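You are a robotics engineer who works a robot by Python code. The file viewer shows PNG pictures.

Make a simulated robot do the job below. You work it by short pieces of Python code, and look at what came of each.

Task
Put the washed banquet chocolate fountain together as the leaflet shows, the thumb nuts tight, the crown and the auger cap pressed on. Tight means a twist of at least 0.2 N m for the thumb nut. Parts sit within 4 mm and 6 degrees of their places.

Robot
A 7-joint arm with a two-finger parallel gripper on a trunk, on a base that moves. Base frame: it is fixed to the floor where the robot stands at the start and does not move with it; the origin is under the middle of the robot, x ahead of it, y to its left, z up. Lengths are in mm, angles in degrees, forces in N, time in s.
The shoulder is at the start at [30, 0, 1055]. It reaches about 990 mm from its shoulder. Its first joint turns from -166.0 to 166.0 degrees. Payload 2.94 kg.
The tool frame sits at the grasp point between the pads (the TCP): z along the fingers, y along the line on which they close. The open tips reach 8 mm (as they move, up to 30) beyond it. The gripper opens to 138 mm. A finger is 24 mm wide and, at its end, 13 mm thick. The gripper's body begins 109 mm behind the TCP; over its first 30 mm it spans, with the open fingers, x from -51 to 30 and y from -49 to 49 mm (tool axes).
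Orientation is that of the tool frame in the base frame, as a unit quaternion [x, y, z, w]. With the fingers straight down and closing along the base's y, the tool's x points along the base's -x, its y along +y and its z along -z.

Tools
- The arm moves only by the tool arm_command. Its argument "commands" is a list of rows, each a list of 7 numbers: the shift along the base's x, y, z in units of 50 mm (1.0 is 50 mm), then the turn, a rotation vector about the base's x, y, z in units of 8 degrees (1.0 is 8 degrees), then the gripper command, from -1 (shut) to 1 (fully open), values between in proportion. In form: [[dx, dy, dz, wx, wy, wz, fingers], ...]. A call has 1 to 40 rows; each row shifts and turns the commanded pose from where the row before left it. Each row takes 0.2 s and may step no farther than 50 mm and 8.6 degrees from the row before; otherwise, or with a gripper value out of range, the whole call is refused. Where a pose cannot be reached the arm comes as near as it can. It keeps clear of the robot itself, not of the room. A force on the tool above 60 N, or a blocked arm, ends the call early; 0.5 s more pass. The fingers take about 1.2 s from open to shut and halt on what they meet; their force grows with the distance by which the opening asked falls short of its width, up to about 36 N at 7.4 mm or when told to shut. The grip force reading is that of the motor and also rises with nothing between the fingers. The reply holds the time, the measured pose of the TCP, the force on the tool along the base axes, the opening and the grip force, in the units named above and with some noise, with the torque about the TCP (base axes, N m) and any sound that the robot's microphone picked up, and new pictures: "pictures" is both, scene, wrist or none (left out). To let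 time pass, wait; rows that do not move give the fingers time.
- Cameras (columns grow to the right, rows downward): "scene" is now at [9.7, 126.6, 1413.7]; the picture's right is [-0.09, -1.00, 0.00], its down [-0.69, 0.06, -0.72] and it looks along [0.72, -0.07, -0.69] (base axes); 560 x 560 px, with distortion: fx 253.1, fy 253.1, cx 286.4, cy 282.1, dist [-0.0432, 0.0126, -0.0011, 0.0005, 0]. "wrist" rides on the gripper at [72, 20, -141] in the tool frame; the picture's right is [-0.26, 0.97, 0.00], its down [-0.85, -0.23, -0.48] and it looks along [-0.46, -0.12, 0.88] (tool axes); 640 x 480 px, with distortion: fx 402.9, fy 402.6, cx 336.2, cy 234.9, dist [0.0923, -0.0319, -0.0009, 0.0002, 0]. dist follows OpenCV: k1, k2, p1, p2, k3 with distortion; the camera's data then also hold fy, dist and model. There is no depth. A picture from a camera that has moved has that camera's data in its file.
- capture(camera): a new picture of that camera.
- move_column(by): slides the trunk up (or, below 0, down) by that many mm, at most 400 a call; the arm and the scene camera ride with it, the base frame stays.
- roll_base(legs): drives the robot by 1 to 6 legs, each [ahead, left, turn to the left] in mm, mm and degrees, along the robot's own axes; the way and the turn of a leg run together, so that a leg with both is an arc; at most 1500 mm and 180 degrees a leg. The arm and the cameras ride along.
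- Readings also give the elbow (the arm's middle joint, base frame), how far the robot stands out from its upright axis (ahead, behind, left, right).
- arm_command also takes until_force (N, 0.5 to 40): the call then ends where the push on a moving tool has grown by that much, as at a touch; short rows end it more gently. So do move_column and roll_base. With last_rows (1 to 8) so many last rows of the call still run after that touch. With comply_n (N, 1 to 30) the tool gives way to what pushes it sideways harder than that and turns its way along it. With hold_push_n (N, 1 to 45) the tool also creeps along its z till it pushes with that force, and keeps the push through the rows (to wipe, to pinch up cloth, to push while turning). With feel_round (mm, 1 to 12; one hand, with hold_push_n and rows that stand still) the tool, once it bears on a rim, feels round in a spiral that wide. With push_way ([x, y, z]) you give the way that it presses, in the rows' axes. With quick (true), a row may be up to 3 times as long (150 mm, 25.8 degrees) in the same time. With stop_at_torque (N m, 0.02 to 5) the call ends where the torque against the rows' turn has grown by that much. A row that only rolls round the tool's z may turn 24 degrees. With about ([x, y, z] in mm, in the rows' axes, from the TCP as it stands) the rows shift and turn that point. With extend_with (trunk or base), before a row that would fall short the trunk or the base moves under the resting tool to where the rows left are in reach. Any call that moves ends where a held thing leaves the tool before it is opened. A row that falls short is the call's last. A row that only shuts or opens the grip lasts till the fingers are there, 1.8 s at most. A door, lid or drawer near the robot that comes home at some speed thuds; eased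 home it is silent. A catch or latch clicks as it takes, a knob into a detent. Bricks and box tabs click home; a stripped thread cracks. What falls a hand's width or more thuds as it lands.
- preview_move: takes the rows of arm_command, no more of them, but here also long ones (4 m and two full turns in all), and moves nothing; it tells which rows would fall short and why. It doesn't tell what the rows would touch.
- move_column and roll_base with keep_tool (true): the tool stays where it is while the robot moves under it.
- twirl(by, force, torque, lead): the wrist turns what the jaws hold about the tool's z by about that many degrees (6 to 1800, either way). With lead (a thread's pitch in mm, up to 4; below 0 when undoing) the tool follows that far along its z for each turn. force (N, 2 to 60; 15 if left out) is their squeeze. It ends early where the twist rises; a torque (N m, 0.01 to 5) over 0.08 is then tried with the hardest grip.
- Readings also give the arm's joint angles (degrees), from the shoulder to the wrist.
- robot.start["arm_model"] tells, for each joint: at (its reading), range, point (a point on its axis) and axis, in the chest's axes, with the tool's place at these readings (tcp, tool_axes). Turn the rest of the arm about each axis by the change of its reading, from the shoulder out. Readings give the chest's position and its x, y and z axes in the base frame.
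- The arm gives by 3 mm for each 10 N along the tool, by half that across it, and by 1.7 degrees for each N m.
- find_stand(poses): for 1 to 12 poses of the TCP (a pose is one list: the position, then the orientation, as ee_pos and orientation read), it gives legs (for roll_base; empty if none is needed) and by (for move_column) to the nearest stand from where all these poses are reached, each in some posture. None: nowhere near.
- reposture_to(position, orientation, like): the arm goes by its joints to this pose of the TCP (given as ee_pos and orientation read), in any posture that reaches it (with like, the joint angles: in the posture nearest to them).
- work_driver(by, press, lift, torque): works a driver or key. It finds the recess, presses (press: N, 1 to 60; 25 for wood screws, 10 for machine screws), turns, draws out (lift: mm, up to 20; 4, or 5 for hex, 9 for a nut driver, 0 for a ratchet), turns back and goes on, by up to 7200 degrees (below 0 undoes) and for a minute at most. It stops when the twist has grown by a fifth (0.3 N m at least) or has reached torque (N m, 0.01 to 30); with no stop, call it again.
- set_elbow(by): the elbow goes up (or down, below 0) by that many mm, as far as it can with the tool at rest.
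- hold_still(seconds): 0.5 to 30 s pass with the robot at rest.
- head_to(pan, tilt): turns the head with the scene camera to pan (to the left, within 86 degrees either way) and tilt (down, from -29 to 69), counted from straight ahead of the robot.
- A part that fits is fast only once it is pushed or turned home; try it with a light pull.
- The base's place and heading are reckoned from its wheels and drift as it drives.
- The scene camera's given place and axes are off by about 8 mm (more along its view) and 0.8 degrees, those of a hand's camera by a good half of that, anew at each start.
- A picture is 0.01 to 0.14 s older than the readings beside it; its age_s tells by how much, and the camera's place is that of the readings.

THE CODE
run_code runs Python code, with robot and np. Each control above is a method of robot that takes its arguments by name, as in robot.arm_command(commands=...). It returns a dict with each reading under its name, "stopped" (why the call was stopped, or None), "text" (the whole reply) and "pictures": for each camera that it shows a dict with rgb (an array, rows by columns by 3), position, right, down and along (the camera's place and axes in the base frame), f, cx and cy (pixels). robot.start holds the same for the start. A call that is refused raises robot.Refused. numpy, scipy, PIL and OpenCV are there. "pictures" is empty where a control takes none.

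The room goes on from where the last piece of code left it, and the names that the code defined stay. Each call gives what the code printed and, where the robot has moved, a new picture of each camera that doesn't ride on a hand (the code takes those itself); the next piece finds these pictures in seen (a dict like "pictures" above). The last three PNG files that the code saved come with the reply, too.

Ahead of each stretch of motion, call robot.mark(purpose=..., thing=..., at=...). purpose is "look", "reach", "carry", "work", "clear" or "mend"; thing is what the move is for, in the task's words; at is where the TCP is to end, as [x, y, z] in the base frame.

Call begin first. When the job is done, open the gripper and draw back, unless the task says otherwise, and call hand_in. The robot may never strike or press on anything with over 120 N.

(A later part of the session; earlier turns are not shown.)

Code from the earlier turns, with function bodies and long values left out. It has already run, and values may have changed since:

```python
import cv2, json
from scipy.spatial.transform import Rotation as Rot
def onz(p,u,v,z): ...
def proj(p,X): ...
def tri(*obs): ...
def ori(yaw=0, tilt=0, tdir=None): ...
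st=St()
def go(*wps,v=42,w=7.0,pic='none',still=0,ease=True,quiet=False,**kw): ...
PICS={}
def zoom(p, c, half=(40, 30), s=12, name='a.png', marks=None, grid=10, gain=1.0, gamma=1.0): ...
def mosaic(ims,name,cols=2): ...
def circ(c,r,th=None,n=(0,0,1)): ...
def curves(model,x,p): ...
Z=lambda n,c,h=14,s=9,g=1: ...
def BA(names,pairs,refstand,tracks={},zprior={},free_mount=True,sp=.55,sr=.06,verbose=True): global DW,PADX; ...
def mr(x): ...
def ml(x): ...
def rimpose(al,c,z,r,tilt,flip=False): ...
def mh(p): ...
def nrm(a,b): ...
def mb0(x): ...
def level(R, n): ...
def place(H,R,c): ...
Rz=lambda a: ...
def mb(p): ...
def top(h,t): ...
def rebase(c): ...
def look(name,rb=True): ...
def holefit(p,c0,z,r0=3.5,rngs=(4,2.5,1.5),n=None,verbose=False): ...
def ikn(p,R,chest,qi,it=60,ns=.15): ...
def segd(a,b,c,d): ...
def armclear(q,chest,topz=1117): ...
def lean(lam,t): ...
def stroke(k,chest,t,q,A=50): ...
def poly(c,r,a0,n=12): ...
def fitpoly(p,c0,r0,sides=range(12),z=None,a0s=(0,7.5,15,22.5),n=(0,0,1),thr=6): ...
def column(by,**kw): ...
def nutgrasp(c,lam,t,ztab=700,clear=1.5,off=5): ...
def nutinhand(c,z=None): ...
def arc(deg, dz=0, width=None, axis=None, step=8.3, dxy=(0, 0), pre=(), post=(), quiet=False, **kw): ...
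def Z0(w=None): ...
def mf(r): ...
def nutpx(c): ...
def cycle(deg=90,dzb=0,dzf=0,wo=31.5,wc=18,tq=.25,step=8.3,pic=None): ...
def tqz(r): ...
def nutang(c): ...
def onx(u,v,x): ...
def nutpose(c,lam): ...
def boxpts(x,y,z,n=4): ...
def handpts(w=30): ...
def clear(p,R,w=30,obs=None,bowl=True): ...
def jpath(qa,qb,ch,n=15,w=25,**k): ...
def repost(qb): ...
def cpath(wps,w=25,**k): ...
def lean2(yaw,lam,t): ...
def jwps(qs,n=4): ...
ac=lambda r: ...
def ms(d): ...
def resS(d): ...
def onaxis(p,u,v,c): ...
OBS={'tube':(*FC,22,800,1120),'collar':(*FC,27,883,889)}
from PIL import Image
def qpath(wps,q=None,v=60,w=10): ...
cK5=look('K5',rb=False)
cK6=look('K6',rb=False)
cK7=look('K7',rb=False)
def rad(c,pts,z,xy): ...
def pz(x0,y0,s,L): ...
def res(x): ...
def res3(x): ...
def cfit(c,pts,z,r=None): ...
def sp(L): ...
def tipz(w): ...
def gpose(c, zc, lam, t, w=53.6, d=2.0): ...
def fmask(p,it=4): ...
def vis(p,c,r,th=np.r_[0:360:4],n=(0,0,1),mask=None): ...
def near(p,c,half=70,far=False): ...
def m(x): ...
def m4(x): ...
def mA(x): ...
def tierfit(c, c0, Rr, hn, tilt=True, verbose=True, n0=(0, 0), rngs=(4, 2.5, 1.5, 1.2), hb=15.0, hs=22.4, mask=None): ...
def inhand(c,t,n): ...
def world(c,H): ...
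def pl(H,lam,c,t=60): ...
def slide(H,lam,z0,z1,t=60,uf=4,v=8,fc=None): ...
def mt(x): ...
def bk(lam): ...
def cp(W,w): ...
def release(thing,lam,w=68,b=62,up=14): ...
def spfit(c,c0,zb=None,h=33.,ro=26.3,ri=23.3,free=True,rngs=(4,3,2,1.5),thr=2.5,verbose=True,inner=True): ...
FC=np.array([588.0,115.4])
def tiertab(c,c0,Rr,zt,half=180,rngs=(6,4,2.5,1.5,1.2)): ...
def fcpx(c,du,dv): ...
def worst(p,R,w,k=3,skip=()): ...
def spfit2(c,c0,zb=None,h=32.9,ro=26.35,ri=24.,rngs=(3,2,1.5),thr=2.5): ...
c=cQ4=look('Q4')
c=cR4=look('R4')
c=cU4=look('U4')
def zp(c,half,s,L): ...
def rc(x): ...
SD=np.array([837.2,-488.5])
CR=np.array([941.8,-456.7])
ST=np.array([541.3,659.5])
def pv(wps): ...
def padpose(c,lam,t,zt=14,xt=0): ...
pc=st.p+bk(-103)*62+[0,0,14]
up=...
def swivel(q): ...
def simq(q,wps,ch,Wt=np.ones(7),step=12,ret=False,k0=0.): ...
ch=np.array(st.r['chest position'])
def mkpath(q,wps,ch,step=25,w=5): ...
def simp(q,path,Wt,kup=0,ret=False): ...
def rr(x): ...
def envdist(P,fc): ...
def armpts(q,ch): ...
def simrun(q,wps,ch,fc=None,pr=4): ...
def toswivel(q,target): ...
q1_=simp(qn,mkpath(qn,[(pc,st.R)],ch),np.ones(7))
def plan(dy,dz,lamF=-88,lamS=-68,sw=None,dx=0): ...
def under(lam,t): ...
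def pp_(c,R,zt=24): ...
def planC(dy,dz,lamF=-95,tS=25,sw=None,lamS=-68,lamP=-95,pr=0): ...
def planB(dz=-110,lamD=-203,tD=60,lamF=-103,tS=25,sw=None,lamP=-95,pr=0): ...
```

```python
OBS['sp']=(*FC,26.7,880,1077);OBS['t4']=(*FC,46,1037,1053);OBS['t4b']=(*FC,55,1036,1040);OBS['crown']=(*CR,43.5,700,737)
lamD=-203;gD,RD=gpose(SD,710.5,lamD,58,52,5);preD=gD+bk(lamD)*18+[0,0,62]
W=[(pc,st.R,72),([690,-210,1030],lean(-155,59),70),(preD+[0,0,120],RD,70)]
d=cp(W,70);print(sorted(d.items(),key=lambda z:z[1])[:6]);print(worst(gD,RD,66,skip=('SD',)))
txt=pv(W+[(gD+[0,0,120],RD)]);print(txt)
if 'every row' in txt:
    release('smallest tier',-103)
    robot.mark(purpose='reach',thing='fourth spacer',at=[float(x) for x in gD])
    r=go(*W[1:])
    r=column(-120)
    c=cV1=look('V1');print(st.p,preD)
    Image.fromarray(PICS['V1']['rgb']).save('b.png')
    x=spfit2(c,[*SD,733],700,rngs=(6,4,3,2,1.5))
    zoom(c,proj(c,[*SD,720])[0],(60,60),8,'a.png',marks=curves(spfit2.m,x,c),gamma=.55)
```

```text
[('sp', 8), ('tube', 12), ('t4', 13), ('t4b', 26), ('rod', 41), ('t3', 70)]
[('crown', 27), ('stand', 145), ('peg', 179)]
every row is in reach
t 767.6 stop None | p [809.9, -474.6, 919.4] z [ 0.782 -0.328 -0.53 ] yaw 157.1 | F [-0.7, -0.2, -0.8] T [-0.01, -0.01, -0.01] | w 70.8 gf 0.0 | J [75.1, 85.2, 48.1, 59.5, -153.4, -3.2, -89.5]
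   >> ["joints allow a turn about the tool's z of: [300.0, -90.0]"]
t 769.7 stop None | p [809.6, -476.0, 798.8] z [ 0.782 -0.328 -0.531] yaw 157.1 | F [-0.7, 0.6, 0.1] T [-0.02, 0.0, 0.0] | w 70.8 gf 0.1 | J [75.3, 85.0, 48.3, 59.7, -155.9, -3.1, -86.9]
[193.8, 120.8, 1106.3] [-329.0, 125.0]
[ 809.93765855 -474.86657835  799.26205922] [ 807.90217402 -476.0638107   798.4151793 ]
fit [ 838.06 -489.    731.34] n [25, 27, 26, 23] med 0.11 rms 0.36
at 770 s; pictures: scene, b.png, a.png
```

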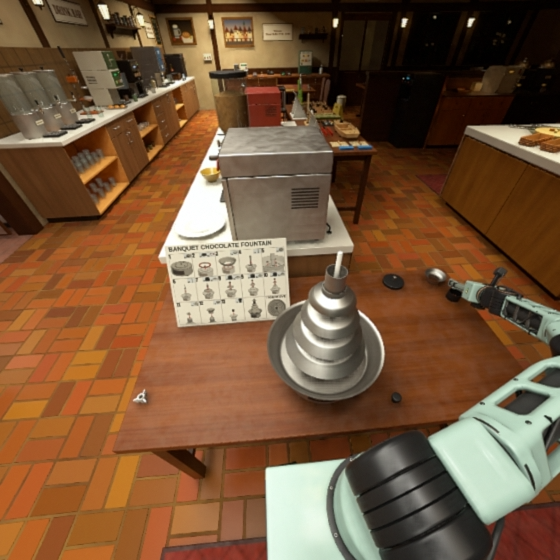

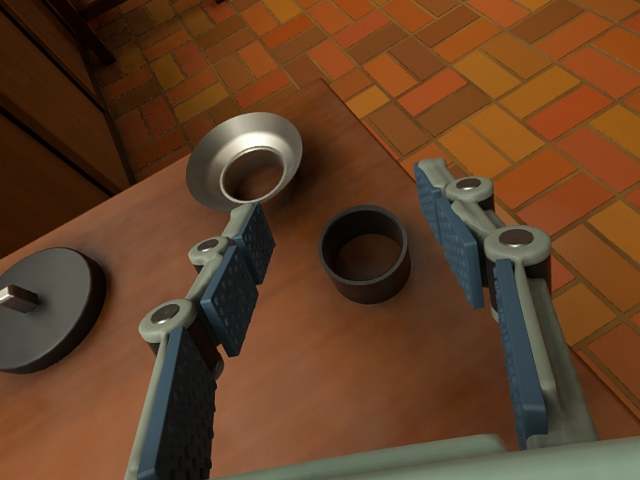

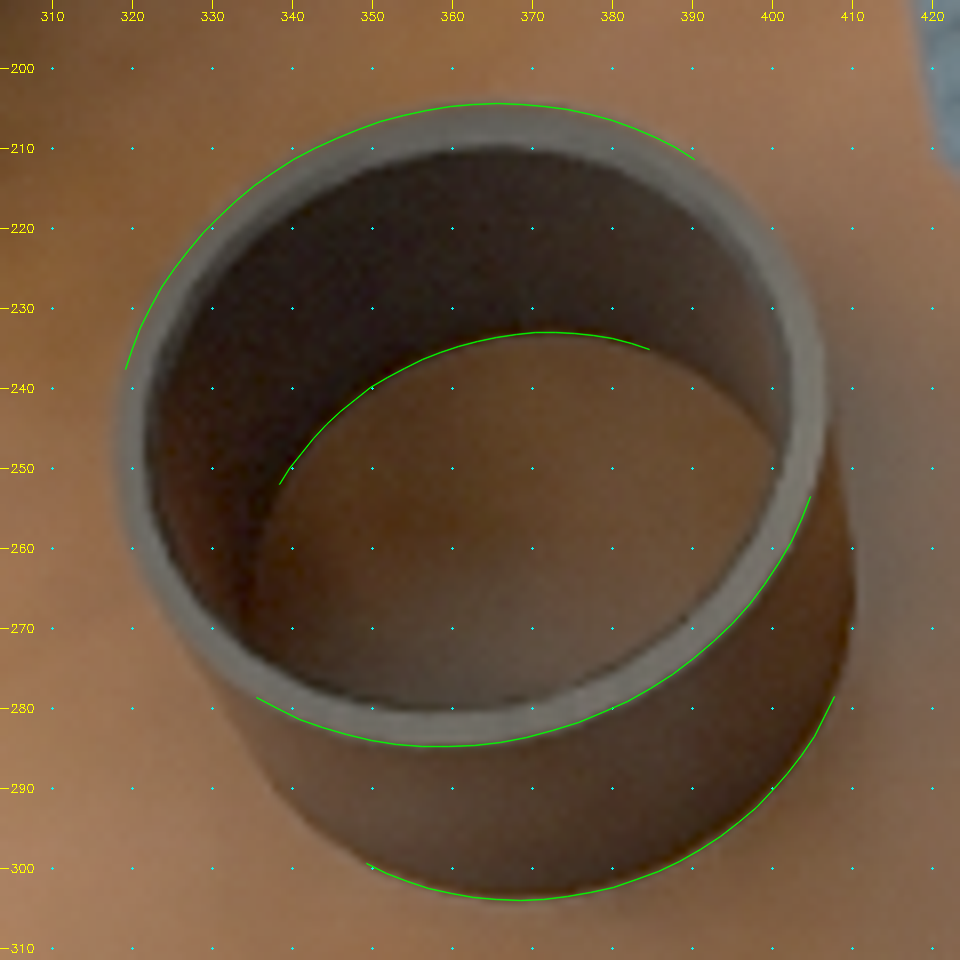

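```python
SD=x[:2];ch2=np.array(st.r['chest position']);ch=ch2+[0,0,121.5]
gD,RD=gpose(SD,709.8,lamD,58,52,5)
qn=np.array(st.r['joint angles'],float)
qa=simrun(qn,[(gD,RD)],ch2,pr=1)
print(pv([(gD,RD)]))
g_up=(gD+[0,0,121.5],RD)
for lamF in(-103,-118):
  for mid in(padpose([770,-380,880],-165,58),):
    print(lamF)
    qb=simrun(qa,[mid,padpose([690,-170,1040],-140,58),padpose([600,60,1210],lamF-3,58),padpose([*FC,1210],lamF,58),padpose([*FC,1095],lamF,58)],ch,pr=4)
```

```text
[  75.   86.   49.   57. -158.   -7.  -90.] sw [ 51. 656.] el [ 336. -223. 1107.] fount 228 head 374 e 1.1
   [  75.   88.   49.   54. -161.  -12.  -93.] sw [ 52. 664.] el [ 337. -223. 1099.] fount 227 head 374 e 1.1
   [  75.   89.   50.   50. -163.  -16.  -95.] sw [ 52. 672.] el [ 339. -222. 1090.] fount 225 head 374 e 1.2
   [  74.   90.   50.   46. -164.  -21.  -99.] sw [ 52. 680.] el [ 345. -219. 1081.] fount 222 head 374 e 4.0
   [  72.   92.   49.   41. -164.  -27. -102.] sw [ 52. 690.] el [ 353. -215. 1072.] fount 217 head 374 e 9.7
   [  70.   94.   48.   34. -164.  -33. -105.] sw [ 50. 699.] el [ 365. -209. 1060.] fount 210 head 374 e 9.9
   [  67.   97.   47.   23. -164.  -41. -108.] sw [ 49. 709.] el [ 384. -197. 1041.] fount 197 head 374 e 9.5
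   [  67.   96.   46.   23. -164.  -44. -111.] sw [ 48. 709.] el [ 382. -198. 1043.] fount 198 head 374 e 10.5
   [  67.   96.   46.   23. -164.  -46. -114.] sw [ 47. 709.] el [ 382. -199. 1044.] fount 199 head 374 e 21.1
   [  67.   96.   45.   23. -164.  -47. -116.] sw [ 47. 709.] el [ 381. -199. 1046.] fount 200 head 374 e 33.8
   [  67.   96.   45.   23. -164.  -49. -118.] sw [ 46. 709.] el [ 381. -200. 1047.] fount 200 head 374 e 47.0
   [  67.   95.   44.   23. -164.  -50. -119.] sw [ 46. 709.] el [ 380. -200. 1048.] fount 201 head 374 e 60.4
   [  67.   95.   44.   23. -164.  -51. -121.] sw [ 45. 709.] el [ 380. -201. 1050.] fount 201 head 374 e 73.9
   [  67.   95.   43.   23. -164.  -53. -123.] sw [ 44. 709.] el [ 380. -201. 1051.] fount 201 head 374 e 87.6
   [  67.   95.   43.   23. -164.  -54. -125.] sw [ 44. 709.] el [ 380. -201. 1053.] fount 202 head 374 e 101.3
   [  67.   94.   42.   23. -164.  -55. -127.] sw [ 43. 709.] el [ 380. -201. 1054.] fount 202 head 374 e 115.1
   [  67.   94.   41.   23. -164.  -56. -129.] sw [ 43. 709.] el [ 381. -201. 1055.] fount 202 head 374 e 128.9
   [  67.   94.   41.   23. -164.  -58. -130.] sw [ 42. 709.] el [ 381. -201. 1057.] fount 202 head 374 e 142.7
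   [  67.   93.   40.   23. -164.  -59. -132.] sw [ 41. 709.] el [ 381. -201. 1058.] fount 202 head 374 e 156.5
   [  67.   93.   40.   23. -164.  -60. -134.] sw [ 41. 709.] el [ 382. -201. 1060.] fount 202 head 374 e 170.4
   [  67.   93.   39.   23. -164.  -61. -136.] sw [ 40. 709.] el [ 383. -201. 1062.] fount 202 head 374 e 184.2
   [  66.   93.   38.   23. -164.  -62. -138.] sw [ 39. 709.] el [ 383. -201. 1063.] fount 202 head 374 e 198.0
   [  66.   92.   38.   23. -164.  -63. -139.] sw [ 39. 709.] el [ 384. -201. 1065.] fount 202 head 374 e 211.8
   [  66.   92.   37.   23. -164.  -64. -141.] sw [ 38. 709.] el [ 385. -201. 1066.] fount 202 head 374 e 225.5
   [  66.   92.   36.   23. -164.  -65. -143.] sw [ 37. 709.] el [ 386. -200. 1068.] fount 201 head 374 e 239.1
   [  66.   91.   36.   23. -164.  -66. -145.] sw [ 37. 709.] el [ 388. -200. 1070.] fount 201 head 374 e 252.7
   [  65.   91.   35.   23. -164.  -67. -147.] sw [ 36. 709.] el [ 389. -199. 1071.] fount 200 head 374 e 266.2
   [  65.   91.   34.   23. -164.  -68. -148.] sw [ 35. 709.] el [ 391. -199. 1073.] fount 200 head 374 e 279.6
   [  65.   90.   34.   23. -164.  -69. -150.] sw [ 34. 709.] el [ 392. -198. 1075.] fount 199 head 374 e 292.9
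   [  64.   90.   33.   23. -164.  -70. -152.] sw [ 33. 709.] el [ 394. -197. 1077.] fount 199 head 374 e 306.1
   [  64.   90.   32.   23. -164.  -71. -154.] sw [ 33. 709.] el [ 396. -196. 1078.] fount 198 head 374 e 319.1
   [  63.   90.   31.   23. -164.  -72. -156.] sw [ 32. 709.] el [ 397. -196. 1080.] fount 197 head 374 e 332.0
   [  63.   89.   31.   23. -164.  -73. -158.] sw [ 31. 709.] el [ 399. -195. 1082.] fount 197 head 374 e 344.8
 min fountain 197 head 374 err 344.8 end [  63.   89.   31.   23. -164.  -73. -158.] [ 31. 709.]
would fall short: row 1, 2, 3, 4 (row 1: the arm is stretched; short by 2.0 mm and 4.0 degrees; no clear posture reaches the last pose from here; it does with the base 212.0 mm ahead and -212.0 to the left; with extend_with the ro
-103
   [  65.   88.   31.   28. -163.  -69. -155.] sw [ 31. 705.] el [ 391. -200. 1212.] fount 246 head 374 e 0.7
   [  69.   84.   32.   42. -157.  -58. -143.] sw [ 32. 687.] el [ 364. -213. 1237.] fount 262 head 374 e 0.4
   [  73.   81.   32.   53. -150.  -47. -132.] sw [ 33. 665.] el [ 343. -220. 1255.] fount 271 head 374 e 0.5
   [  75.   79.   33.   63. -143.  -36. -122.] sw [ 34. 641.] el [ 329. -223. 1270.] fount 277 head 374 e 0.5
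   [  76.   77.   34.   70. -135.  -26. -112.] sw [ 34. 619.] el [ 322. -223. 1282.] fount 279 head 374 e 0.5
   [  76.   75.   35.   76. -126.  -17. -101.] sw [ 35. 602.] el [ 323. -221. 1293.] fount 280 head 374 e 0.5
   [  81.   67.   38.   89. -124.  -15. -101.] sw [ 36. 553.] el [ 296. -215. 1343.] fount 276 head 374 e 0.9
   [  85.   56.   41.  103. -126.  -19. -102.] sw [ 33. 494.] el [ 269. -190. 1407.] fount 275 head 369 e 1.1
   [  89.   44.   44.  114. -128.  -25. -101.] sw [ 29. 442.] el [ 251. -148. 1469.] fount 245 head 348 e 1.2
   [  92.   32.   47.  121. -131.  -36.  -99.] sw [ 23. 407.] el [ 240.  -91. 1521.] fount 230 head 311 e 1.4
   [  96.   19.   54.  126. -131.  -50.  -98.] sw [ 16. 384.] el [ 234.  -20. 1561.] fount 213 head 256 e 1.5
   [ 102.    3.   60.  128. -127.  -68. -101.] sw [  3. 373.] el [ 245.   80. 1586.] fount 205 head 174 e 1.3
   [ 101.    2.   64.  137. -122.  -62. -108.] sw [  2. 325.] el [ 248.   87. 1587.] fount 148 head 168 e 2.4
   [  93.   23.   61.  140. -128.  -40. -112.] sw [ 20. 305.] el [ 245.  -36. 1553.] fount 108 head 271 e 3.5
 min fountain 108 head 127 err 3.5 end [  93.   23.   61.  140. -128.  -40. -112.] [ 20. 305.]
-118
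   [  65.   88.   31.   28. -163.  -69. -155.] sw [ 31. 705.] el [ 391. -200. 1212.] fount 246 head 374 e 0.7
   [  69.   84.   32.   42. -157.  -58. -143.] sw [ 32. 687.] el [ 364. -213. 1237.] fount 262 head 374 e 0.4
   [  73.   81.   32.   53. -150.  -47. -132.] sw [ 33. 665.] el [ 343. -220. 1255.] fount 271 head 374 e 0.5
   [  75.   79.   33.   63. -143.  -36. -122.] sw [ 34. 641.] el [ 329. -223. 1270.] fount 277 head 374 e 0.5
   [  76.   77.   34.   70. -135.  -26. -112.] sw [ 34. 619.] el [ 322. -223. 1283.] fount 279 head 374 e 0.5
   [  76.   75.   35.   76. -126.  -16. -101.] sw [ 35. 602.] el [ 323. -221. 1293.] fount 280 head 374 e 0.5
   [  81.   67.   38.   89. -124.  -15. -101.] sw [ 36. 552.] el [ 296. -215. 1343.] fount 276 head 374 e 0.9
   [  85.   56.   41.  104. -126.  -19. -102.] sw [ 33. 493.] el [ 268. -190. 1408.] fount 274 head 369 e 1.1
   [  89.   44.   44.  114. -128.  -25. -101.] sw [ 29. 442.] el [ 250. -147. 1470.] fount 245 head 348 e 1.2
   [  95.   31.   50.  125. -126.  -32. -100.] sw [ 24. 389.] el [ 231.  -85. 1525.] fount 221 head 306 e 1.7
   [ 104.   14.   60.  133. -121.  -44. -100.] sw [ 13. 348.] el [ 227.   14. 1573.] fount 199 head 228 e 2.5
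   [ 110.  -16.   59.  137. -110.  -73. -103.] sw [-16. 323.] el [ 279.  186. 1579.] fount 198 head 105 e 3.1
   [ 106.  -19.   62.  146. -103.  -71. -110.] sw [-19. 273.] el [ 282.  212. 1573.] fount 148 head 96 e 2.4
   [ 107.   19.   76.  147. -107.  -31. -120.] sw [ 19. 267.] el [ 217.   -9. 1565.] fount 111 head 245 e 36.4
 min fountain 111 head 91 err 36.4 end [ 107.   19.   76.  147. -107.  -31. -120.] [ 19. 267.]
at 770 s; pictures: scene
```

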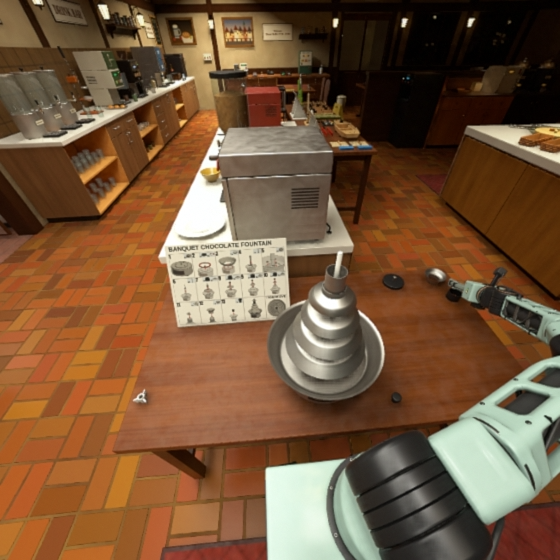

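```python
print(x,SD,gD,st.p,np.degrees((RD*st.R.inv()).magnitude()),lamD,ch2)
```

```text
[ 838.05795831 -488.99961105  731.33518718] [ 838.05795831 -488.99961105] [ 828.00984171 -492.72644928  738.23069724] [ 809.93765855 -474.86657835  799.26205922] 159.96272195365697 -203 [ 193.8  120.8 1106.3]
at 770 s; pictures: none, as the robot has not moved
```

```python
print(RD.as_matrix().round(3)); print(st.R.as_matrix().round(3)); print(lean(-203,58).as_matrix().round(3)); print(lean(-103,58).as_matrix().round(3))
```

```text
[[-0.819  0.55   0.162]
 [ 0.573  0.766  0.291]
 [ 0.036  0.331 -0.943]]
[[ 0.488 -0.389  0.781]
 [-0.21  -0.921 -0.328]
 [ 0.847 -0.004 -0.531]]
[[ 0.148 -0.827  0.543]
 [-0.685 -0.482 -0.547]
 [ 0.714 -0.291 -0.637]]
[[ 0.649  0.618  0.444]
 [ 0.265 -0.73   0.63 ]
 [ 0.714 -0.291 -0.637]]
at 770 s; pictures: none, as the robot has not moved
```

```python
_RDOWN=Rot.from_matrix(np.diag([-1.,1,-1]));_Q0=np.array(robot.start['arm_model']['at'])
def ori(yaw=0,tilt=0,tdir=None):
    R=Rot.from_euler('z',yaw,degrees=True)*_RDOWN
    if tdir is None: tdir=yaw
    a=np.radians(tdir); ax=np.array([np.sin(a),-np.cos(a),0])
    return Rot.from_rotvec(ax*np.radians(tilt))*R
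RD=_RDOWN
import types,builtins
used=set()
for k,v in list(globals().items()):
    if isinstance(v,types.FunctionType):
        def names(co):
            s_=set(co.co_names)
            for cc in co.co_consts:
                if isinstance(cc,types.CodeType): s_|=names(cc)
            return s_
        if k in('go','rows_for','lean','ori','look','rebase','place','level','fk','C','fused','corr','toolpose','proj','ray','onz','clear','handpts','boxpts','cpath','drive','column','G','fitc','edges','capavg','show','sync','gpose','pl','slide','release','simp','mkpath','simrun','spfit2','vis','near','padpose','pp_','fcpx','zoom','circ','inhand','world'):
            used|={n for n in names(v.__code__) if n in globals() and not isinstance(globals()[n],(types.FunctionType,types.ModuleType,type))}
print(sorted(used))
print(np.degrees((lean(-203,58)*st.R.inv()).magnitude()))
gD,RgD=gpose(SD,709.8,lamD,58,52,5);print(gD)
qa=simrun(qn,[(gD,RgD)],ch2,pr=1)
print(pv([(gD,RgD)]))
for lamF in(-103,):
  for mid in(padpose([780,-400,900],-170,58),):
    print(lamF)
    qb=simrun(qa,[mid,padpose([690,-170,1040],-135,58),padpose([600,60,1210],lamF-3,58),padpose([*FC,1210],lamF,58),padpose([*FC,1095],lamF,58)],ch,pr=3)
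```

```text
['AM', 'CUR', 'DW', 'FC', 'JA', 'JP', 'JR', 'LOG', 'OBS', 'PICS', 'R', 'RC0', 'STAND', 'T', 'TCAM', 'TCN', '_RDOWN', 'g', 'p', 'q0', 'r', 'robot', 's', 'st', 'x']
0.25388238767191845
[ 825.3292197  -483.59658206  735.7151793 ]
   [  74.   88.   49.   55. -157.   -4.  -88.] sw [ 51. 660.] el [ 346. -220. 1094.] fount 223 head 374 e 1.4
   [  72.   92.   49.   50. -157.   -6.  -89.] sw [ 52. 672.] el [ 356. -214. 1072.] fount 216 head 374 e 1.6
   [  70.   95.   49.   44. -158.   -8.  -89.] sw [ 53. 683.] el [ 369. -206. 1050.] fount 207 head 374 e 1.8
 min fountain 207 head 374 err 1.8 end [  70.   95.   49.   44. -158.   -8.  -89.] [ 53. 683.]
every row is in reach
-103
   [  73.   94.   50.   48. -159.  -11.  -91.] sw [ 54. 677.] el [ 352. -214. 1179.] fount 254 head 374 e 1.8
   [  78.   91.   50.   52. -163.  -26.  -96.] sw [ 53. 668.] el [ 322. -226. 1200.] fount 269 head 374 e 1.1
   [  80.   88.   48.   53. -164.  -40. -101.] sw [ 50. 666.] el [ 309. -231. 1219.] fount 276 head 374 e 7.4
   [  84.   80.   48.   67. -164.  -43. -105.] sw [ 49. 631.] el [ 280. -235. 1266.] fount 285 head 374 e 3.5
   [  87.   74.   49.   77. -164.  -47. -108.] sw [ 47. 599.] el [ 262. -230. 1308.] fount 287 head 374 e 3.8
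   [  89.   67.   50.   85. -164.  -51. -110.] sw [ 45. 568.] el [ 251. -220. 1347.] fount 287 head 374 e 3.7
   [  91.   61.   52.   93. -164.  -55. -111.] sw [ 44. 538.] el [ 243. -204. 1386.] fount 287 head 372 e 1.0
   [  93.   54.   56.  100. -164.  -58. -112.] sw [ 43. 507.] el [ 234. -184. 1423.] fount 275 head 365 e 1.0
   [  95.   48.   62.  106. -162.  -61. -111.] sw [ 41. 480.] el [ 227. -160. 1456.] fount 252 head 353 e 1.0
   [  97.   42.   68.  111. -160.  -65. -111.] sw [ 40. 458.] el [ 221. -132. 1487.] fount 227 head 337 e 1.1
   [  99.   37.   75.  116. -157.  -67. -111.] sw [ 38. 433.] el [ 218. -105. 1511.] fount 195 head 319 e 1.1
   [  96.   39.   73.  122. -157.  -60. -114.] sw [ 39. 403.] el [ 231. -118. 1500.] fount 147 head 329 e 1.4
   [  89.   48.   64.  124. -163.  -51. -118.] sw [ 42. 393.] el [ 256. -155. 1460.] fount 115 head 352 e 1.5
 min fountain 115 head 314 err 7.5 end [  89.   48.   64.  124. -163.  -51. -118.] [ 42. 393.]
at 770 s; pictures: scene
```

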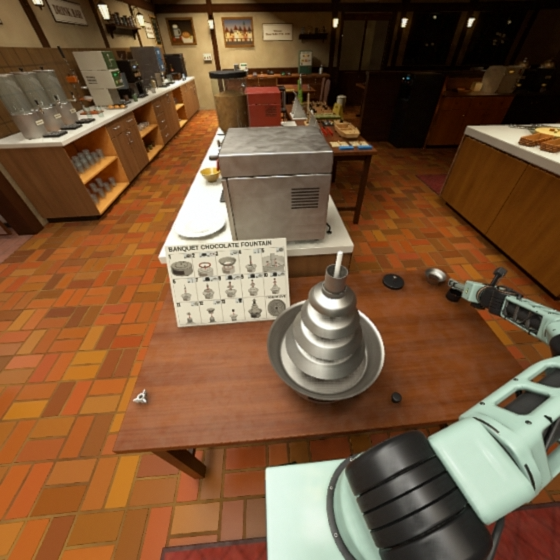

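```python
assert np.degrees((RgD*st.R.inv()).magnitude())<1
robot.mark(purpose='reach',thing='fourth spacer',at=[float(v) for v in gD])
r=go((gD+bk(lamD)*2+[0,0,26],RgD,67),(gD,RgD,64),v=16)
r=go((gD,RgD,'shut'),still=2)
c=cV2=look('V2',rb=False)
x=spfit2(c,[*SD,732.5],None);zoom(c,(345,220),(75,75),6,'b.png',marks=curves(spfit2.m,x,c),gamma=.55)
HA=inhand(c,x[:3],np.array([0,0,1.]));print(HA)
qa=np.array(st.r['joint angles'],float)
def plD(lam,c_): return pl(HA,lam,c_,58)
W=[plD(-172,[785,-400,900]),plD(-138,[690,-170,1040]),plD(-110,[605,58,1205]),plD(-106,[*FC,1216]),plD(-106,[*FC,1195])]
for sw in(None,35,25):
    qq=qa if sw is None else toswivel(qa,sw);print(sw,qq.round(),armpts(qq,ch)[1][3].round())
    simrun(qq,W+[plD(-106,[*FC,1108])],ch,pr=6)
```

```text
t 771.5 stop None | p [825.0, -484.0, 735.5] z [ 0.78  -0.33  -0.532] yaw 157.1 | F [-0.9, 0.7, 0.1] T [-0.03, 0.02, -0.02] | w 64.4 gf 0.1 | J [68.2, 94.3, 44.3, 43.9, -141.7, -9.1, -100.6]
   >> ["joints allow a turn about the tool's z of: [290.0, -80.0]"]
t 772.7 stop None | p [825.1, -483.9, 735.6] z [ 0.78  -0.33  -0.532] yaw 157.1 | F [0.6, 0.1, -0.5] T [0.01, -0.04, 0.02] | w 52.1 gf 34.7 | J [68.2, 94.3, 44.3, 43.9, -141.7, -9.1, -100.6]
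   >> ['mean force: [-0.08, -0.08, 0.19]', "joints allow a turn about the tool's z of: [290.0, -80.0]"]
fit [ 837.73 -489.15  732.24] n [25, 27, 31, 23] med 0.11 rms 0.23
(array([ 4.06021506,  0.07627294, 13.91275969]), array([ 0.8466398 ,  0.00139825, -0.53216454]))
None [  68.   94.   44.   44. -142.   -9. -101.] [ 375. -204. 1176.]
   [  71.   92.   44.   48. -143.  -13. -102.] sw [ 48. 677.] el [ 360. -212. 1188.] fount 253 head 374 e 1.5
   [  78.   83.   41.   58. -152.  -39. -108.] sw [ 42. 654.] el [ 314. -229. 1244.] fount 278 head 374 e 0.9
   [  86.   69.   44.   81. -155.  -45. -113.] sw [ 41. 584.] el [ 268. -223. 1332.] fount 287 head 374 e 0.8
   [  90.   56.   49.   97. -158.  -53. -116.] sw [ 39. 520.] el [ 245. -192. 1408.] fount 287 head 369 e 0.9
   [  95.   43.   59.  110. -156.  -60. -116.] sw [ 36. 463.] el [ 229. -139. 1479.] fount 242 head 342 e 1.1
   [ 100.   30.   74.  120. -149.  -66. -116.] sw [ 30. 412.] el [ 221.  -71. 1535.] fount 183 head 295 e 1.3
   [  90.   42.   62.  126. -155.  -51. -123.] sw [ 36. 382.] el [ 253. -133. 1484.] fount 121 head 339 e 1.6
 min fountain 121 head 294 err 1.7 end [  90.   42.   62.  126. -155.  -51. -123.] [ 36. 382.]
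35 [  65.   91.   33.   44. -115.  -13. -116.] [ 391. -198. 1190.]
   [  67.   89.   32.   48. -117.  -17. -116.] sw [ 34. 677.] el [ 380. -205. 1204.] fount 248 head 374 e 2.0
   [  72.   79.   25.   58. -130.  -44. -118.] sw [ 25. 654.] el [ 347. -217. 1266.] fount 271 head 374 e 0.8
   [  77.   63.   27.   81. -135.  -51. -125.] sw [ 25. 584.] el [ 313. -203. 1363.] fount 286 head 374 e 0.6
   [  79.   49.   31.   97. -140.  -59. -128.] sw [ 23. 520.] el [ 295. -161. 1444.] fount 287 head 359 e 0.8
   [  80.   33.   37.  110. -141.  -67. -129.] sw [ 19. 463.] el [ 280.  -91. 1516.] fount 242 head 316 e 1.0
   [  81.   17.   46.  120. -136.  -76. -130.] sw [ 13. 412.] el [2.670e+02 1.000e+00 1.566e+03] fount 183 head 246 e 1.1
   [  75.   31.   43.  126. -140.  -59. -138.] sw [ 20. 382.] el [ 297.  -73. 1524.] fount 121 head 307 e 1.4
 min fountain 121 head 243 err 2.3 end [  75.   31.   43.  126. -140.  -59. -138.] [ 20. 382.]
25 [  61.   90.   24.   44. -102.  -16. -121.] [ 405. -191. 1198.]
   [  63.   87.   23.   48. -104.  -21. -121.] sw [ 24. 677.] el [ 396. -197. 1213.] fount 243 head 374 e 2.1
   [  67.   77.   16.   58. -119.  -48. -121.] sw [ 16. 654.] el [ 367. -208. 1274.] fount 265 head 374 e 0.8
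   [  71.   61.   18.   81. -125.  -56. -130.] sw [ 15. 584.] el [ 340. -189. 1375.] fount 282 head 373 e 0.6
   [  71.   46.   20.   97. -132.  -64. -134.] sw [ 14. 520.] el [ 324. -142. 1455.] fount 287 head 354 e 0.7
   [  70.   30.   25.  110. -135.  -71. -134.] sw [ 12. 463.] el [ 305.  -69. 1525.] fount 242 head 306 e 0.9
   [  68.   14.   31.  120. -133.  -79. -133.] sw [  8. 412.] el [ 282.   20. 1570.] fount 183 head 234 e 1.0
   [  65.   27.   30.  126. -134.  -64. -143.] sw [ 13. 382.] el [ 319.  -45. 1535.] fount 121 head 294 e 1.2
 min fountain 121 head 231 err 2.4 end [  65.   27.   30.  126. -134.  -64. -143.] [ 13. 382.]
at 773 s; pictures: scene, b.png
```

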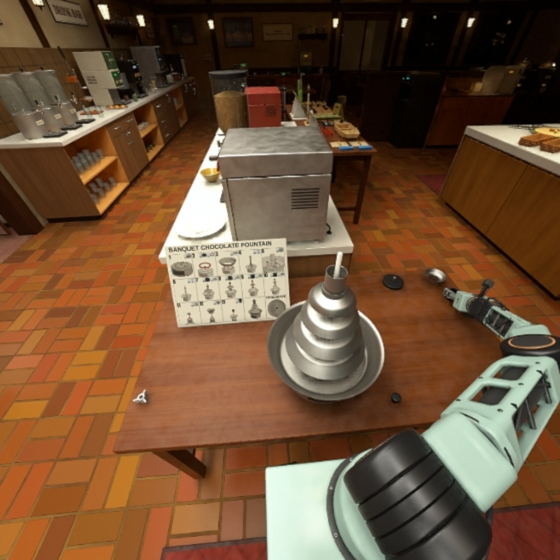

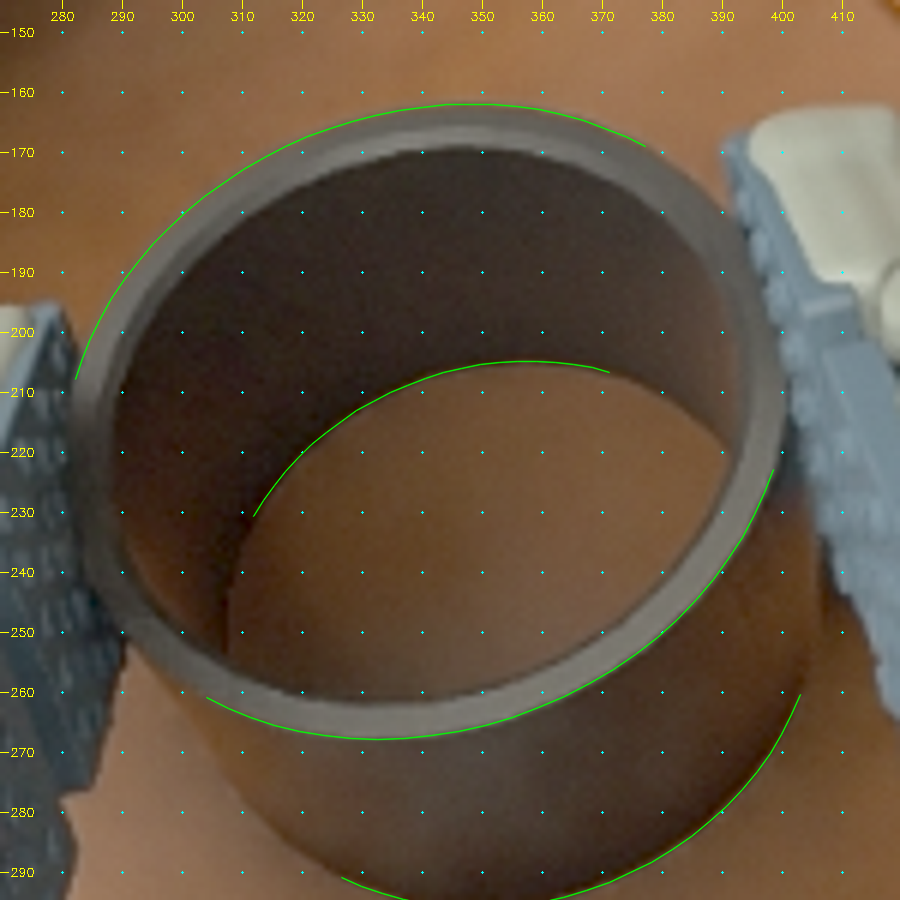

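```python
robot.mark(purpose='carry',thing='fourth spacer',at=[float(v) for v in plD(-106,[*FC,1109])[0]])
r=column(120);ch=np.array(r['chest position'])
txt=pv(W+[plD(-106,[*FC,1108])]);print(txt)
if 'every row' in txt:
    r=go(*W,v=36,w=6,quiet=True)
    r=go(plD(-106,[*FC,1159]),v=14,still=2)
    c=cV3=look('V3');t,n=world(c,HA);print(t,n)
    x=spfit2(c,t)
    zoom(c,(345,215),(75,70),7,'a.png',marks=[proj(c,circ([*FC,1119.6],22.3)),proj(c,circ([*FC,1165.7],5))]+curves(spfit2.m,x,c),grid=20,gamma=.7)
```

```text
t 774.9 stop None | p [825.9, -482.8, 855.2] z [ 0.78  -0.33  -0.532] yaw 157.1 | F [-0.1, -0.4, -0.4] T [-0.04, 0.03, 0.01] | w 52.1 gf 34.7 | J [67.9, 93.8, 43.1, 44.0, -138.1, -9.4, -103.0]
[193.4, 120.7, 1226.2] [-449.0, 5.0]
every row is in reach
t 781.7 stop None | p [583.6, 100.8, 1162.6] z [ 0.238  0.812 -0.533] yaw -106.0 | F [-0.1, -0.5, -0.2] T [0.01, -0.02, 0.01] | w 52.1 gf 34.9 | J [83.5, 25.7, 52.1, 124.9, -140.5, -64.2, -131.8]
   >> ['mean force: [-0.02, 0.12, -0.43]', "joints allow a turn about the tool's z of: [310.0, -60.0]"]
[ 587.86690978  114.34260829 1158.90715858] [-7.42328276e-03  4.78120297e-04  9.99972333e-01]
fit [ 587.93  114.28 1159.03] n [25, 27, 31, 22] med 0.11 rms 0.35
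at 782 s; pictures: scene, a.png
```

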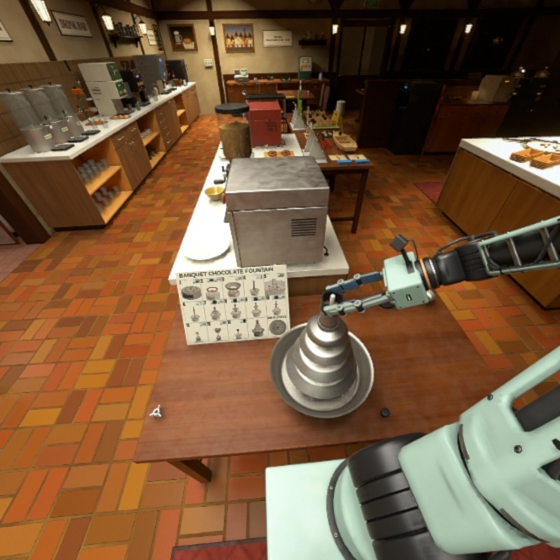

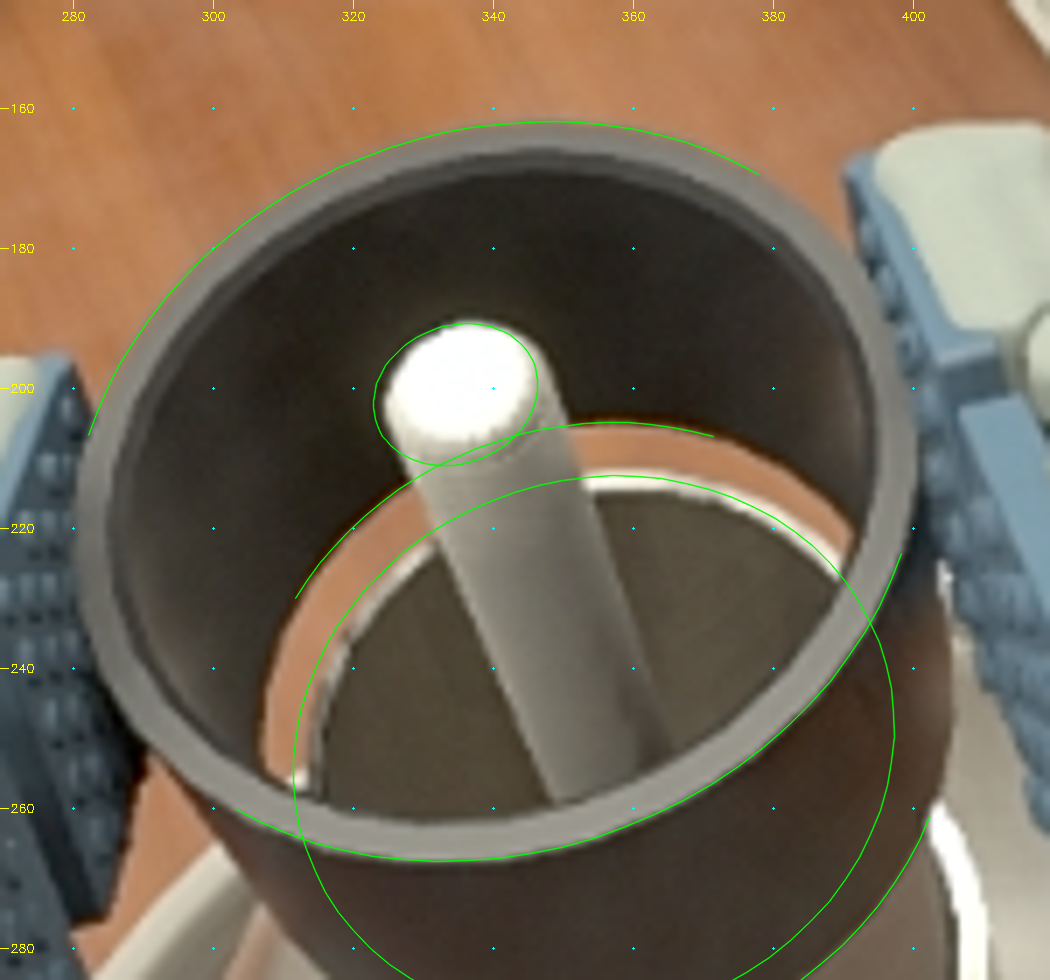

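```python
fc=fcpx(c,1.2,-.7);print(fc)
r=slide(HA,-106,1155,1104,t=58,uf=7,v=7,fc=fc)
c=cV4=look('V4');t,n=world(c,HA);print(t,n)
Image.fromarray(PICS['V4']['rgb']).save('b.png')
OBS['sp']=(*FC,26.7,880,1109);OBS.pop('SD',None)
qb=np.array(st.r['joint angles'],float);ch=np.array(st.r['chest position'])
for tS in(23,):
  gS=pp_([*ST,714],lean(-68,tS))
  for sw in(None,5,-8):
    qq=qb if sw is None else toswivel(qb,sw);print(sw,qq.round())
    WS=[(st.p+[-3,-8,45],st.R),padpose([588,112,1222],-100,52),pp_([600,350,1170],lean(-80,tS+12)),up(gS,150),gS]
    qc=simrun(qq,WS,ch,pr=5)
```

```text
[588.7151923  115.45354458]
t 784.7 stop stopped in row 10: the force on the tool changed by as much as was asked; the commanded pose now lies on the row's line, as far along as the tool got | p [584.3, 101.3, 1113.3] z [ 0.235  0.814 -0.532] yaw -106.1 | F [-0.5, 0.0, 1.5] T [0.01, -0.01, -0.02] | w 52.1 gf 35.2 | J [79.4, 33.1, 48.0, 126.1, -142.9, -57.1, -134.6]
   >> ["joints allow a turn about the tool's z of: [320.0, -50.0]", "stopped in row 10: the force on the tool changed by as much as was asked; the commanded pose now lies on the row's line, as far along as the tool got"]
[ 587.90673473  115.15874119 1109.26379974] [ 2.64495054e-03 -6.67879060e-04  9.99996279e-01]
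None [  79.   33.   48.  126. -143.  -57. -135.]
   [  81.   29.   50.  125. -142.  -61. -133.] sw [ 22. 386.] el [ 277.  -71. 1532.] fount 135 head 301 e 1.5
   [  80.   14.   57.  118. -142.  -74. -123.] sw [ 13. 424.] el [ 269.   21. 1574.] fount 165 head 229 e 1.0
   [  63.   13.   63.  118. -147.  -62. -111.] sw [ 13. 422.] el [ 295.   45. 1576.] fount 125 head 218 e 1.2
   [  36.   22.   60.  114. -161.  -50.  -92.] sw [ 21. 443.] el [ 365.   52. 1555.] fount 147 head 247 e 1.0
   [   8.   31.   45.  113. -164.  -35.  -85.] sw [ 22. 447.] el [ 432.  110. 1525.] fount 178 head 263 e 21.8
   [ -18.   42.   28.  105. -164.  -28.  -83.] sw [ 18. 486.] el [ 470.  212. 1478.] fount 211 head 275 e 11.8
   [ -37.   56.   18.   89. -164.  -28.  -79.] sw [ 15. 555.] el [ 472.  315. 1404.] fount 229 head 304 e 5.5
   [ -40.   72.   16.   78. -164.  -23.  -82.] sw [ 16. 596.] el [ 489.  352. 1309.] fount 201 head 348 e 1.2
   [ -41.   79.   16.   72. -164.  -22.  -84.] sw [ 17. 614.] el [ 493.  358. 1265.] fount 190 head 361 e 1.4
 min fountain 125 head 215 err 21.8 end [ -41.   79.   16.   72. -164.  -22.  -84.] [ 17. 614.]
5 [  50.   25.   13.  126. -129.  -69. -148.]
   [  50.   21.   13.  125. -129.  -72. -145.] sw [  5. 386.] el [ 3.310e+02 -1.000e+00  1.553e+03] fount 135 head 267 e 1.2
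   [  45.    9.   17.  118. -136.  -80. -130.] sw [  3. 424.] el [ 292.   65. 1580.] fount 165 head 201 e 0.9
   [  31.    7.   27.  118. -139.  -67. -119.] sw [  4. 422.] el [ 298.   92. 1582.] fount 125 head 183 e 1.2
   [  16.   15.   34.  114. -148.  -54. -104.] sw [  9. 443.] el [ 347.  103. 1569.] fount 147 head 204 e 0.9
   [  -0.   28.   34.  113. -156.  -37.  -94.] sw [ 15. 447.] el [ 417.  137. 1535.] fount 180 head 240 e 0.9
   [ -19.   41.   27.  105. -163.  -28.  -85.] sw [ 17. 486.] el [ 467.  216. 1479.] fount 213 head 273 e 1.0
   [ -37.   56.   18.   89. -164.  -28.  -79.] sw [ 15. 555.] el [ 472.  315. 1405.] fount 229 head 304 e 5.4
   [ -40.   72.   16.   78. -164.  -23.  -82.] sw [ 16. 596.] el [ 489.  352. 1309.] fount 201 head 348 e 1.2
   [ -41.   79.   16.   72. -164.  -22.  -84.] sw [ 17. 614.] el [ 493.  358. 1265.] fount 190 head 361 e 1.4
 min fountain 125 head 183 err 6.3 end [ -41.   79.   16.   72. -164.  -22.  -84.] [ 17. 614.]
-8 [  23.   25.  -18.  126. -121.  -78. -155.]
   [  22.   22.  -19.  125. -123.  -80. -152.] sw [ -7. 386.] el [ 369.   45. 1552.] fount 135 head 254 e 1.0
   [  14.    9.  -16.  118. -133.  -83. -133.] sw [ -3. 424.] el [ 305.   88. 1580.] fount 165 head 189 e 0.9
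   [   0.    7.   -6.  118. -136.  -70. -122.] sw [ -1. 422.] el [ 300.  114. 1583.] fount 125 head 168 e 1.1
   [ -12.   13.    3.  114. -140.  -58. -111.] sw [  1. 443.] el [ 336.  143. 1572.] fount 147 head 173 e 0.8
   [ -22.   24.    8.  113. -139.  -43. -108.] sw [  3. 447.] el [ 389.  187. 1544.] fount 182 head 201 e 0.7
   [ -33.   38.    9.  105. -141.  -33. -102.] sw [  5. 486.] el [ 433.  257. 1490.] fount 228 head 243 e 0.8
   [ -46.   54.    5.   89. -145.  -31.  -93.] sw [  4. 555.] el [ 442.  343. 1411.] fount 249 head 289 e 1.0
   [ -47.   71.    7.   78. -145.  -26.  -96.] sw [  6. 596.] el [ 465.  374. 1315.] fount 222 head 341 e 0.6
   [ -46.   78.    7.   72. -144.  -24.  -97.] sw [  8. 614.] el [ 472.  379. 1271.] fount 210 head 357 e 0.7
 min fountain 125 head 167 err 1.5 end [ -46.   78.    7.   72. -144.  -24.  -97.] [  8. 614.]
at 785 s; pictures: scene, b.png
```

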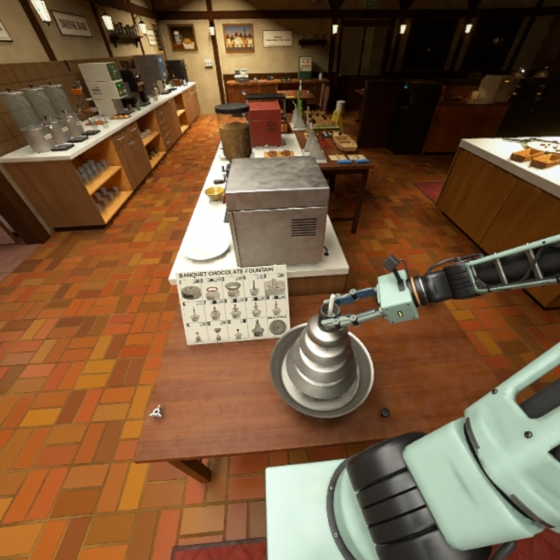

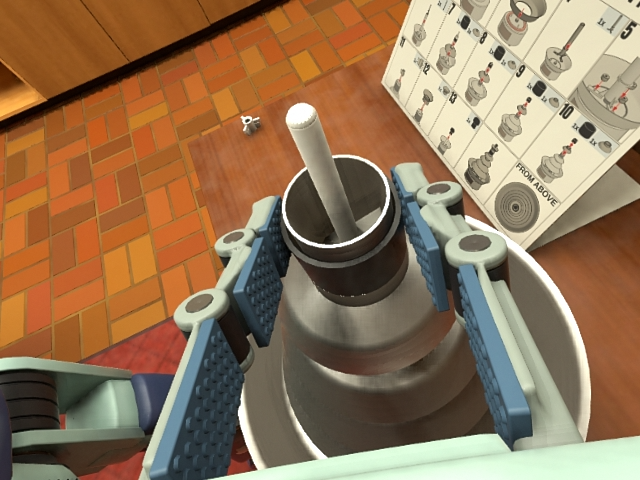

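```python
gS=pp_([*ST,714],lean(-68,23));preS=up(gS,55)
pu=st.p+[0,0,98]
WS=[(pp_([596,330,1190],lean(-85,38))+(60,)),(up(gS,190)+(56,)),(preS+(56,))]
txt=pv([(pu,st.R)]+WS+[gS]);print(txt)
d=cp([(pu,st.R)]+WS,68);print(sorted(d.items(),key=lambda z:z[1])[:6])
for w_ in WS: print(w_[0].round(),w_[1].apply([0,0,1]).round(2))
if 'every row' in txt:
    robot.mark(purpose='clear',thing='fourth spacer',at=[float(v) for v in pu])
    go((st.p,st.R,66),quiet=True)
    r=go((pu,st.R,66),v=30)
    robot.mark(purpose='reach',thing='stabiliser',at=[float(v) for v in gS[0]])
    r=go(*WS,still=2,v=38);print(r['elbow'])
    c=cX1=look('X1');Image.fromarray(PICS['X1']['rgb']).save('b.png')
    zoom(c,proj(c,[*ST,715])[0],(55,55),9,'a.png')
```

```text
every row is in reach
[('sp', 7), ('tube', 12), ('rod', 29), ('t4', 49), ('t4b', 62), ('t3', 106)]
[ 597.  315. 1209.] [-0.05  0.61 -0.79]
[545. 651. 926.] [-0.15  0.36 -0.92]
[545. 651. 791.] [-0.15  0.36 -0.92]
t 786.7 stop None | p [583.2, 102.3, 1212.6] z [ 0.235  0.812 -0.534] yaw -106.1 | F [0.7, -0.8, 0.2] T [-0.02, -0.05, 0.02] | w 66.1 gf 0.0 | J [85.4, 17.4, 53.1, 122.6, -136.9, -72.8, -128.9]
   >> ["joints allow a turn about the tool's z of: [310.0, -70.0]"]
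t 791.9 stop None | p [544.5, 651.0, 791.9] z [-0.146  0.364 -0.92 ] yaw -68.3 | F [-0.2, -0.4, 0.3] T [0.0, -0.02, 0.01] | w 56.2 gf 0.0 | J [-48.5, 69.8, 3.4, 78.5, -138.8, -26.9, -99.2]
   >> ['mean force: [0.29, -0.13, -0.09]', "joints allow a turn about the tool's z of: [290.0, -90.0]"]
[453.1, 383.3, 1322.4]
at 792 s; pictures: scene, b.png, a.png
```

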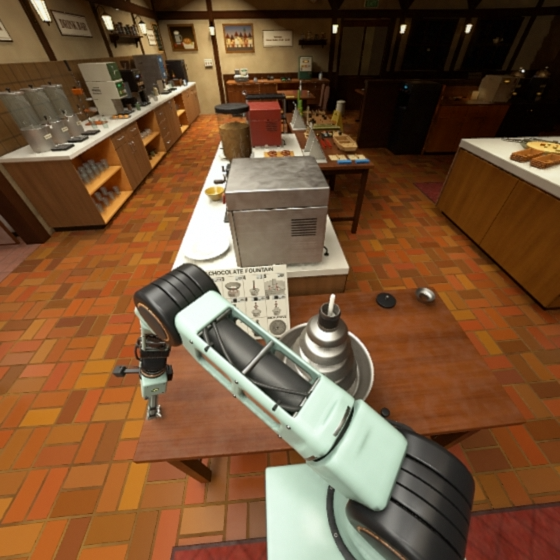

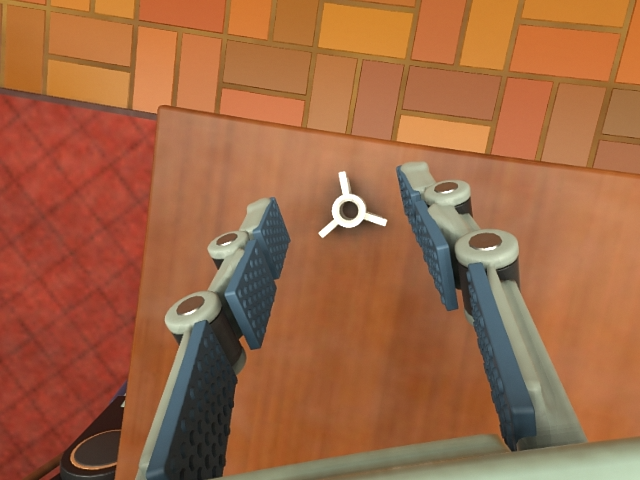

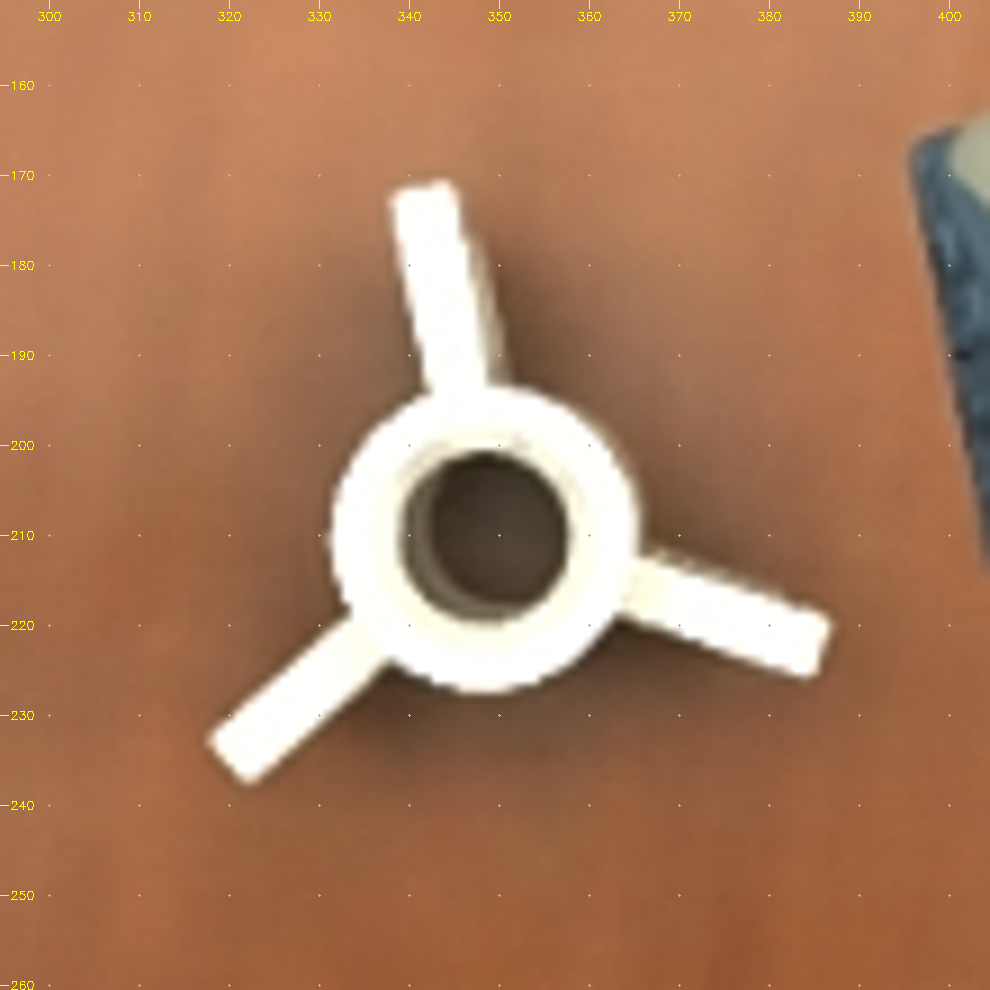

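```python
hub=(348.4,210.3);fC=(341.3,171.1);fA=(385.8,222.7);fB=(319.8,235.2)
print('hub',tri((c,*hub),(cK7,407.1,111.7),(cU4,262.5,119.7),(cK5,417.2,206.3)))
print('A',tri((c,*fA),(cK7,419.5,113.2),(cU4,274.7,117.5),(cK5,426.4,207.9)))
print('B',tri((c,*fB),(cK7,398.5,119.7),(cU4,258.4,130.2),(cK5,410.9,212.3)))
print('C',tri((c,*fC),(cK7,404.6,105.3),(cU4,257.2,115.4),(cK5,415.3,200.5)))
h_=onz(c,*hub,721)
for f_ in(fA,fB,fC):
    d_=onz(c,*f_,719)-h_;print(d_.round(1),np.hypot(*d_[:2]).round(1),np.degrees(np.arctan2(d_[1],d_[0])).round(1))
print(h_,'hubR',np.linalg.norm(onz(c,365.5,210.3,721)-h_),'holeR',np.linalg.norm(onz(c,357.7,210.3,721)-h_))
ims=[]
for nm,cc in(('K7',cK7),('U4',cU4),('V4',cV4),('Q4',cQ4),('K6',cK6),('R4',cR4)):
    u=proj(cc,[h_[0],h_[1],712])[0];im=zoom(cc,u,(14,14),16,None,grid=5,marks=[proj(cc,[[h_[0],h_[1],721],[h_[0],h_[1],700]])]);cv2.putText(im,nm,(380,440),0,.8,(0,255,0),2);ims.append(im)
mosaic(ims,'a.png',cols=3)
Image.fromarray(PICS['L1']['rgb']).crop((438,108,472,134)).rotate(180).resize((850,650),Image.BICUBIC).save('b.png')
```

```text
hub (array([541.4, 657.5, 722.8]), [0.4, 0.9, 0.7, 1.0])
A (array([564.6, 653.7, 719.8]), [1.5, 1.7, 1.1, 1.3])
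B (array([526.1, 640.4, 718.9]), [0.4, 0.6, 1.4, 1.4])
C (array([534.4, 678.9, 720.2]), [0.8, 1.0, 0.7, 0.6])
[22.3 -4.  -2. ] 22.7 -10.3
[-14.7 -17.1  -2. ] 22.6 -130.8
[-7.5 21.6 -2. ] 22.8 109.1
[541.01060803 657.08414416 721.        ] hubR 9.831225384001659 holeR 5.359013281455443
at 792 s; pictures: a.png, b.png
```

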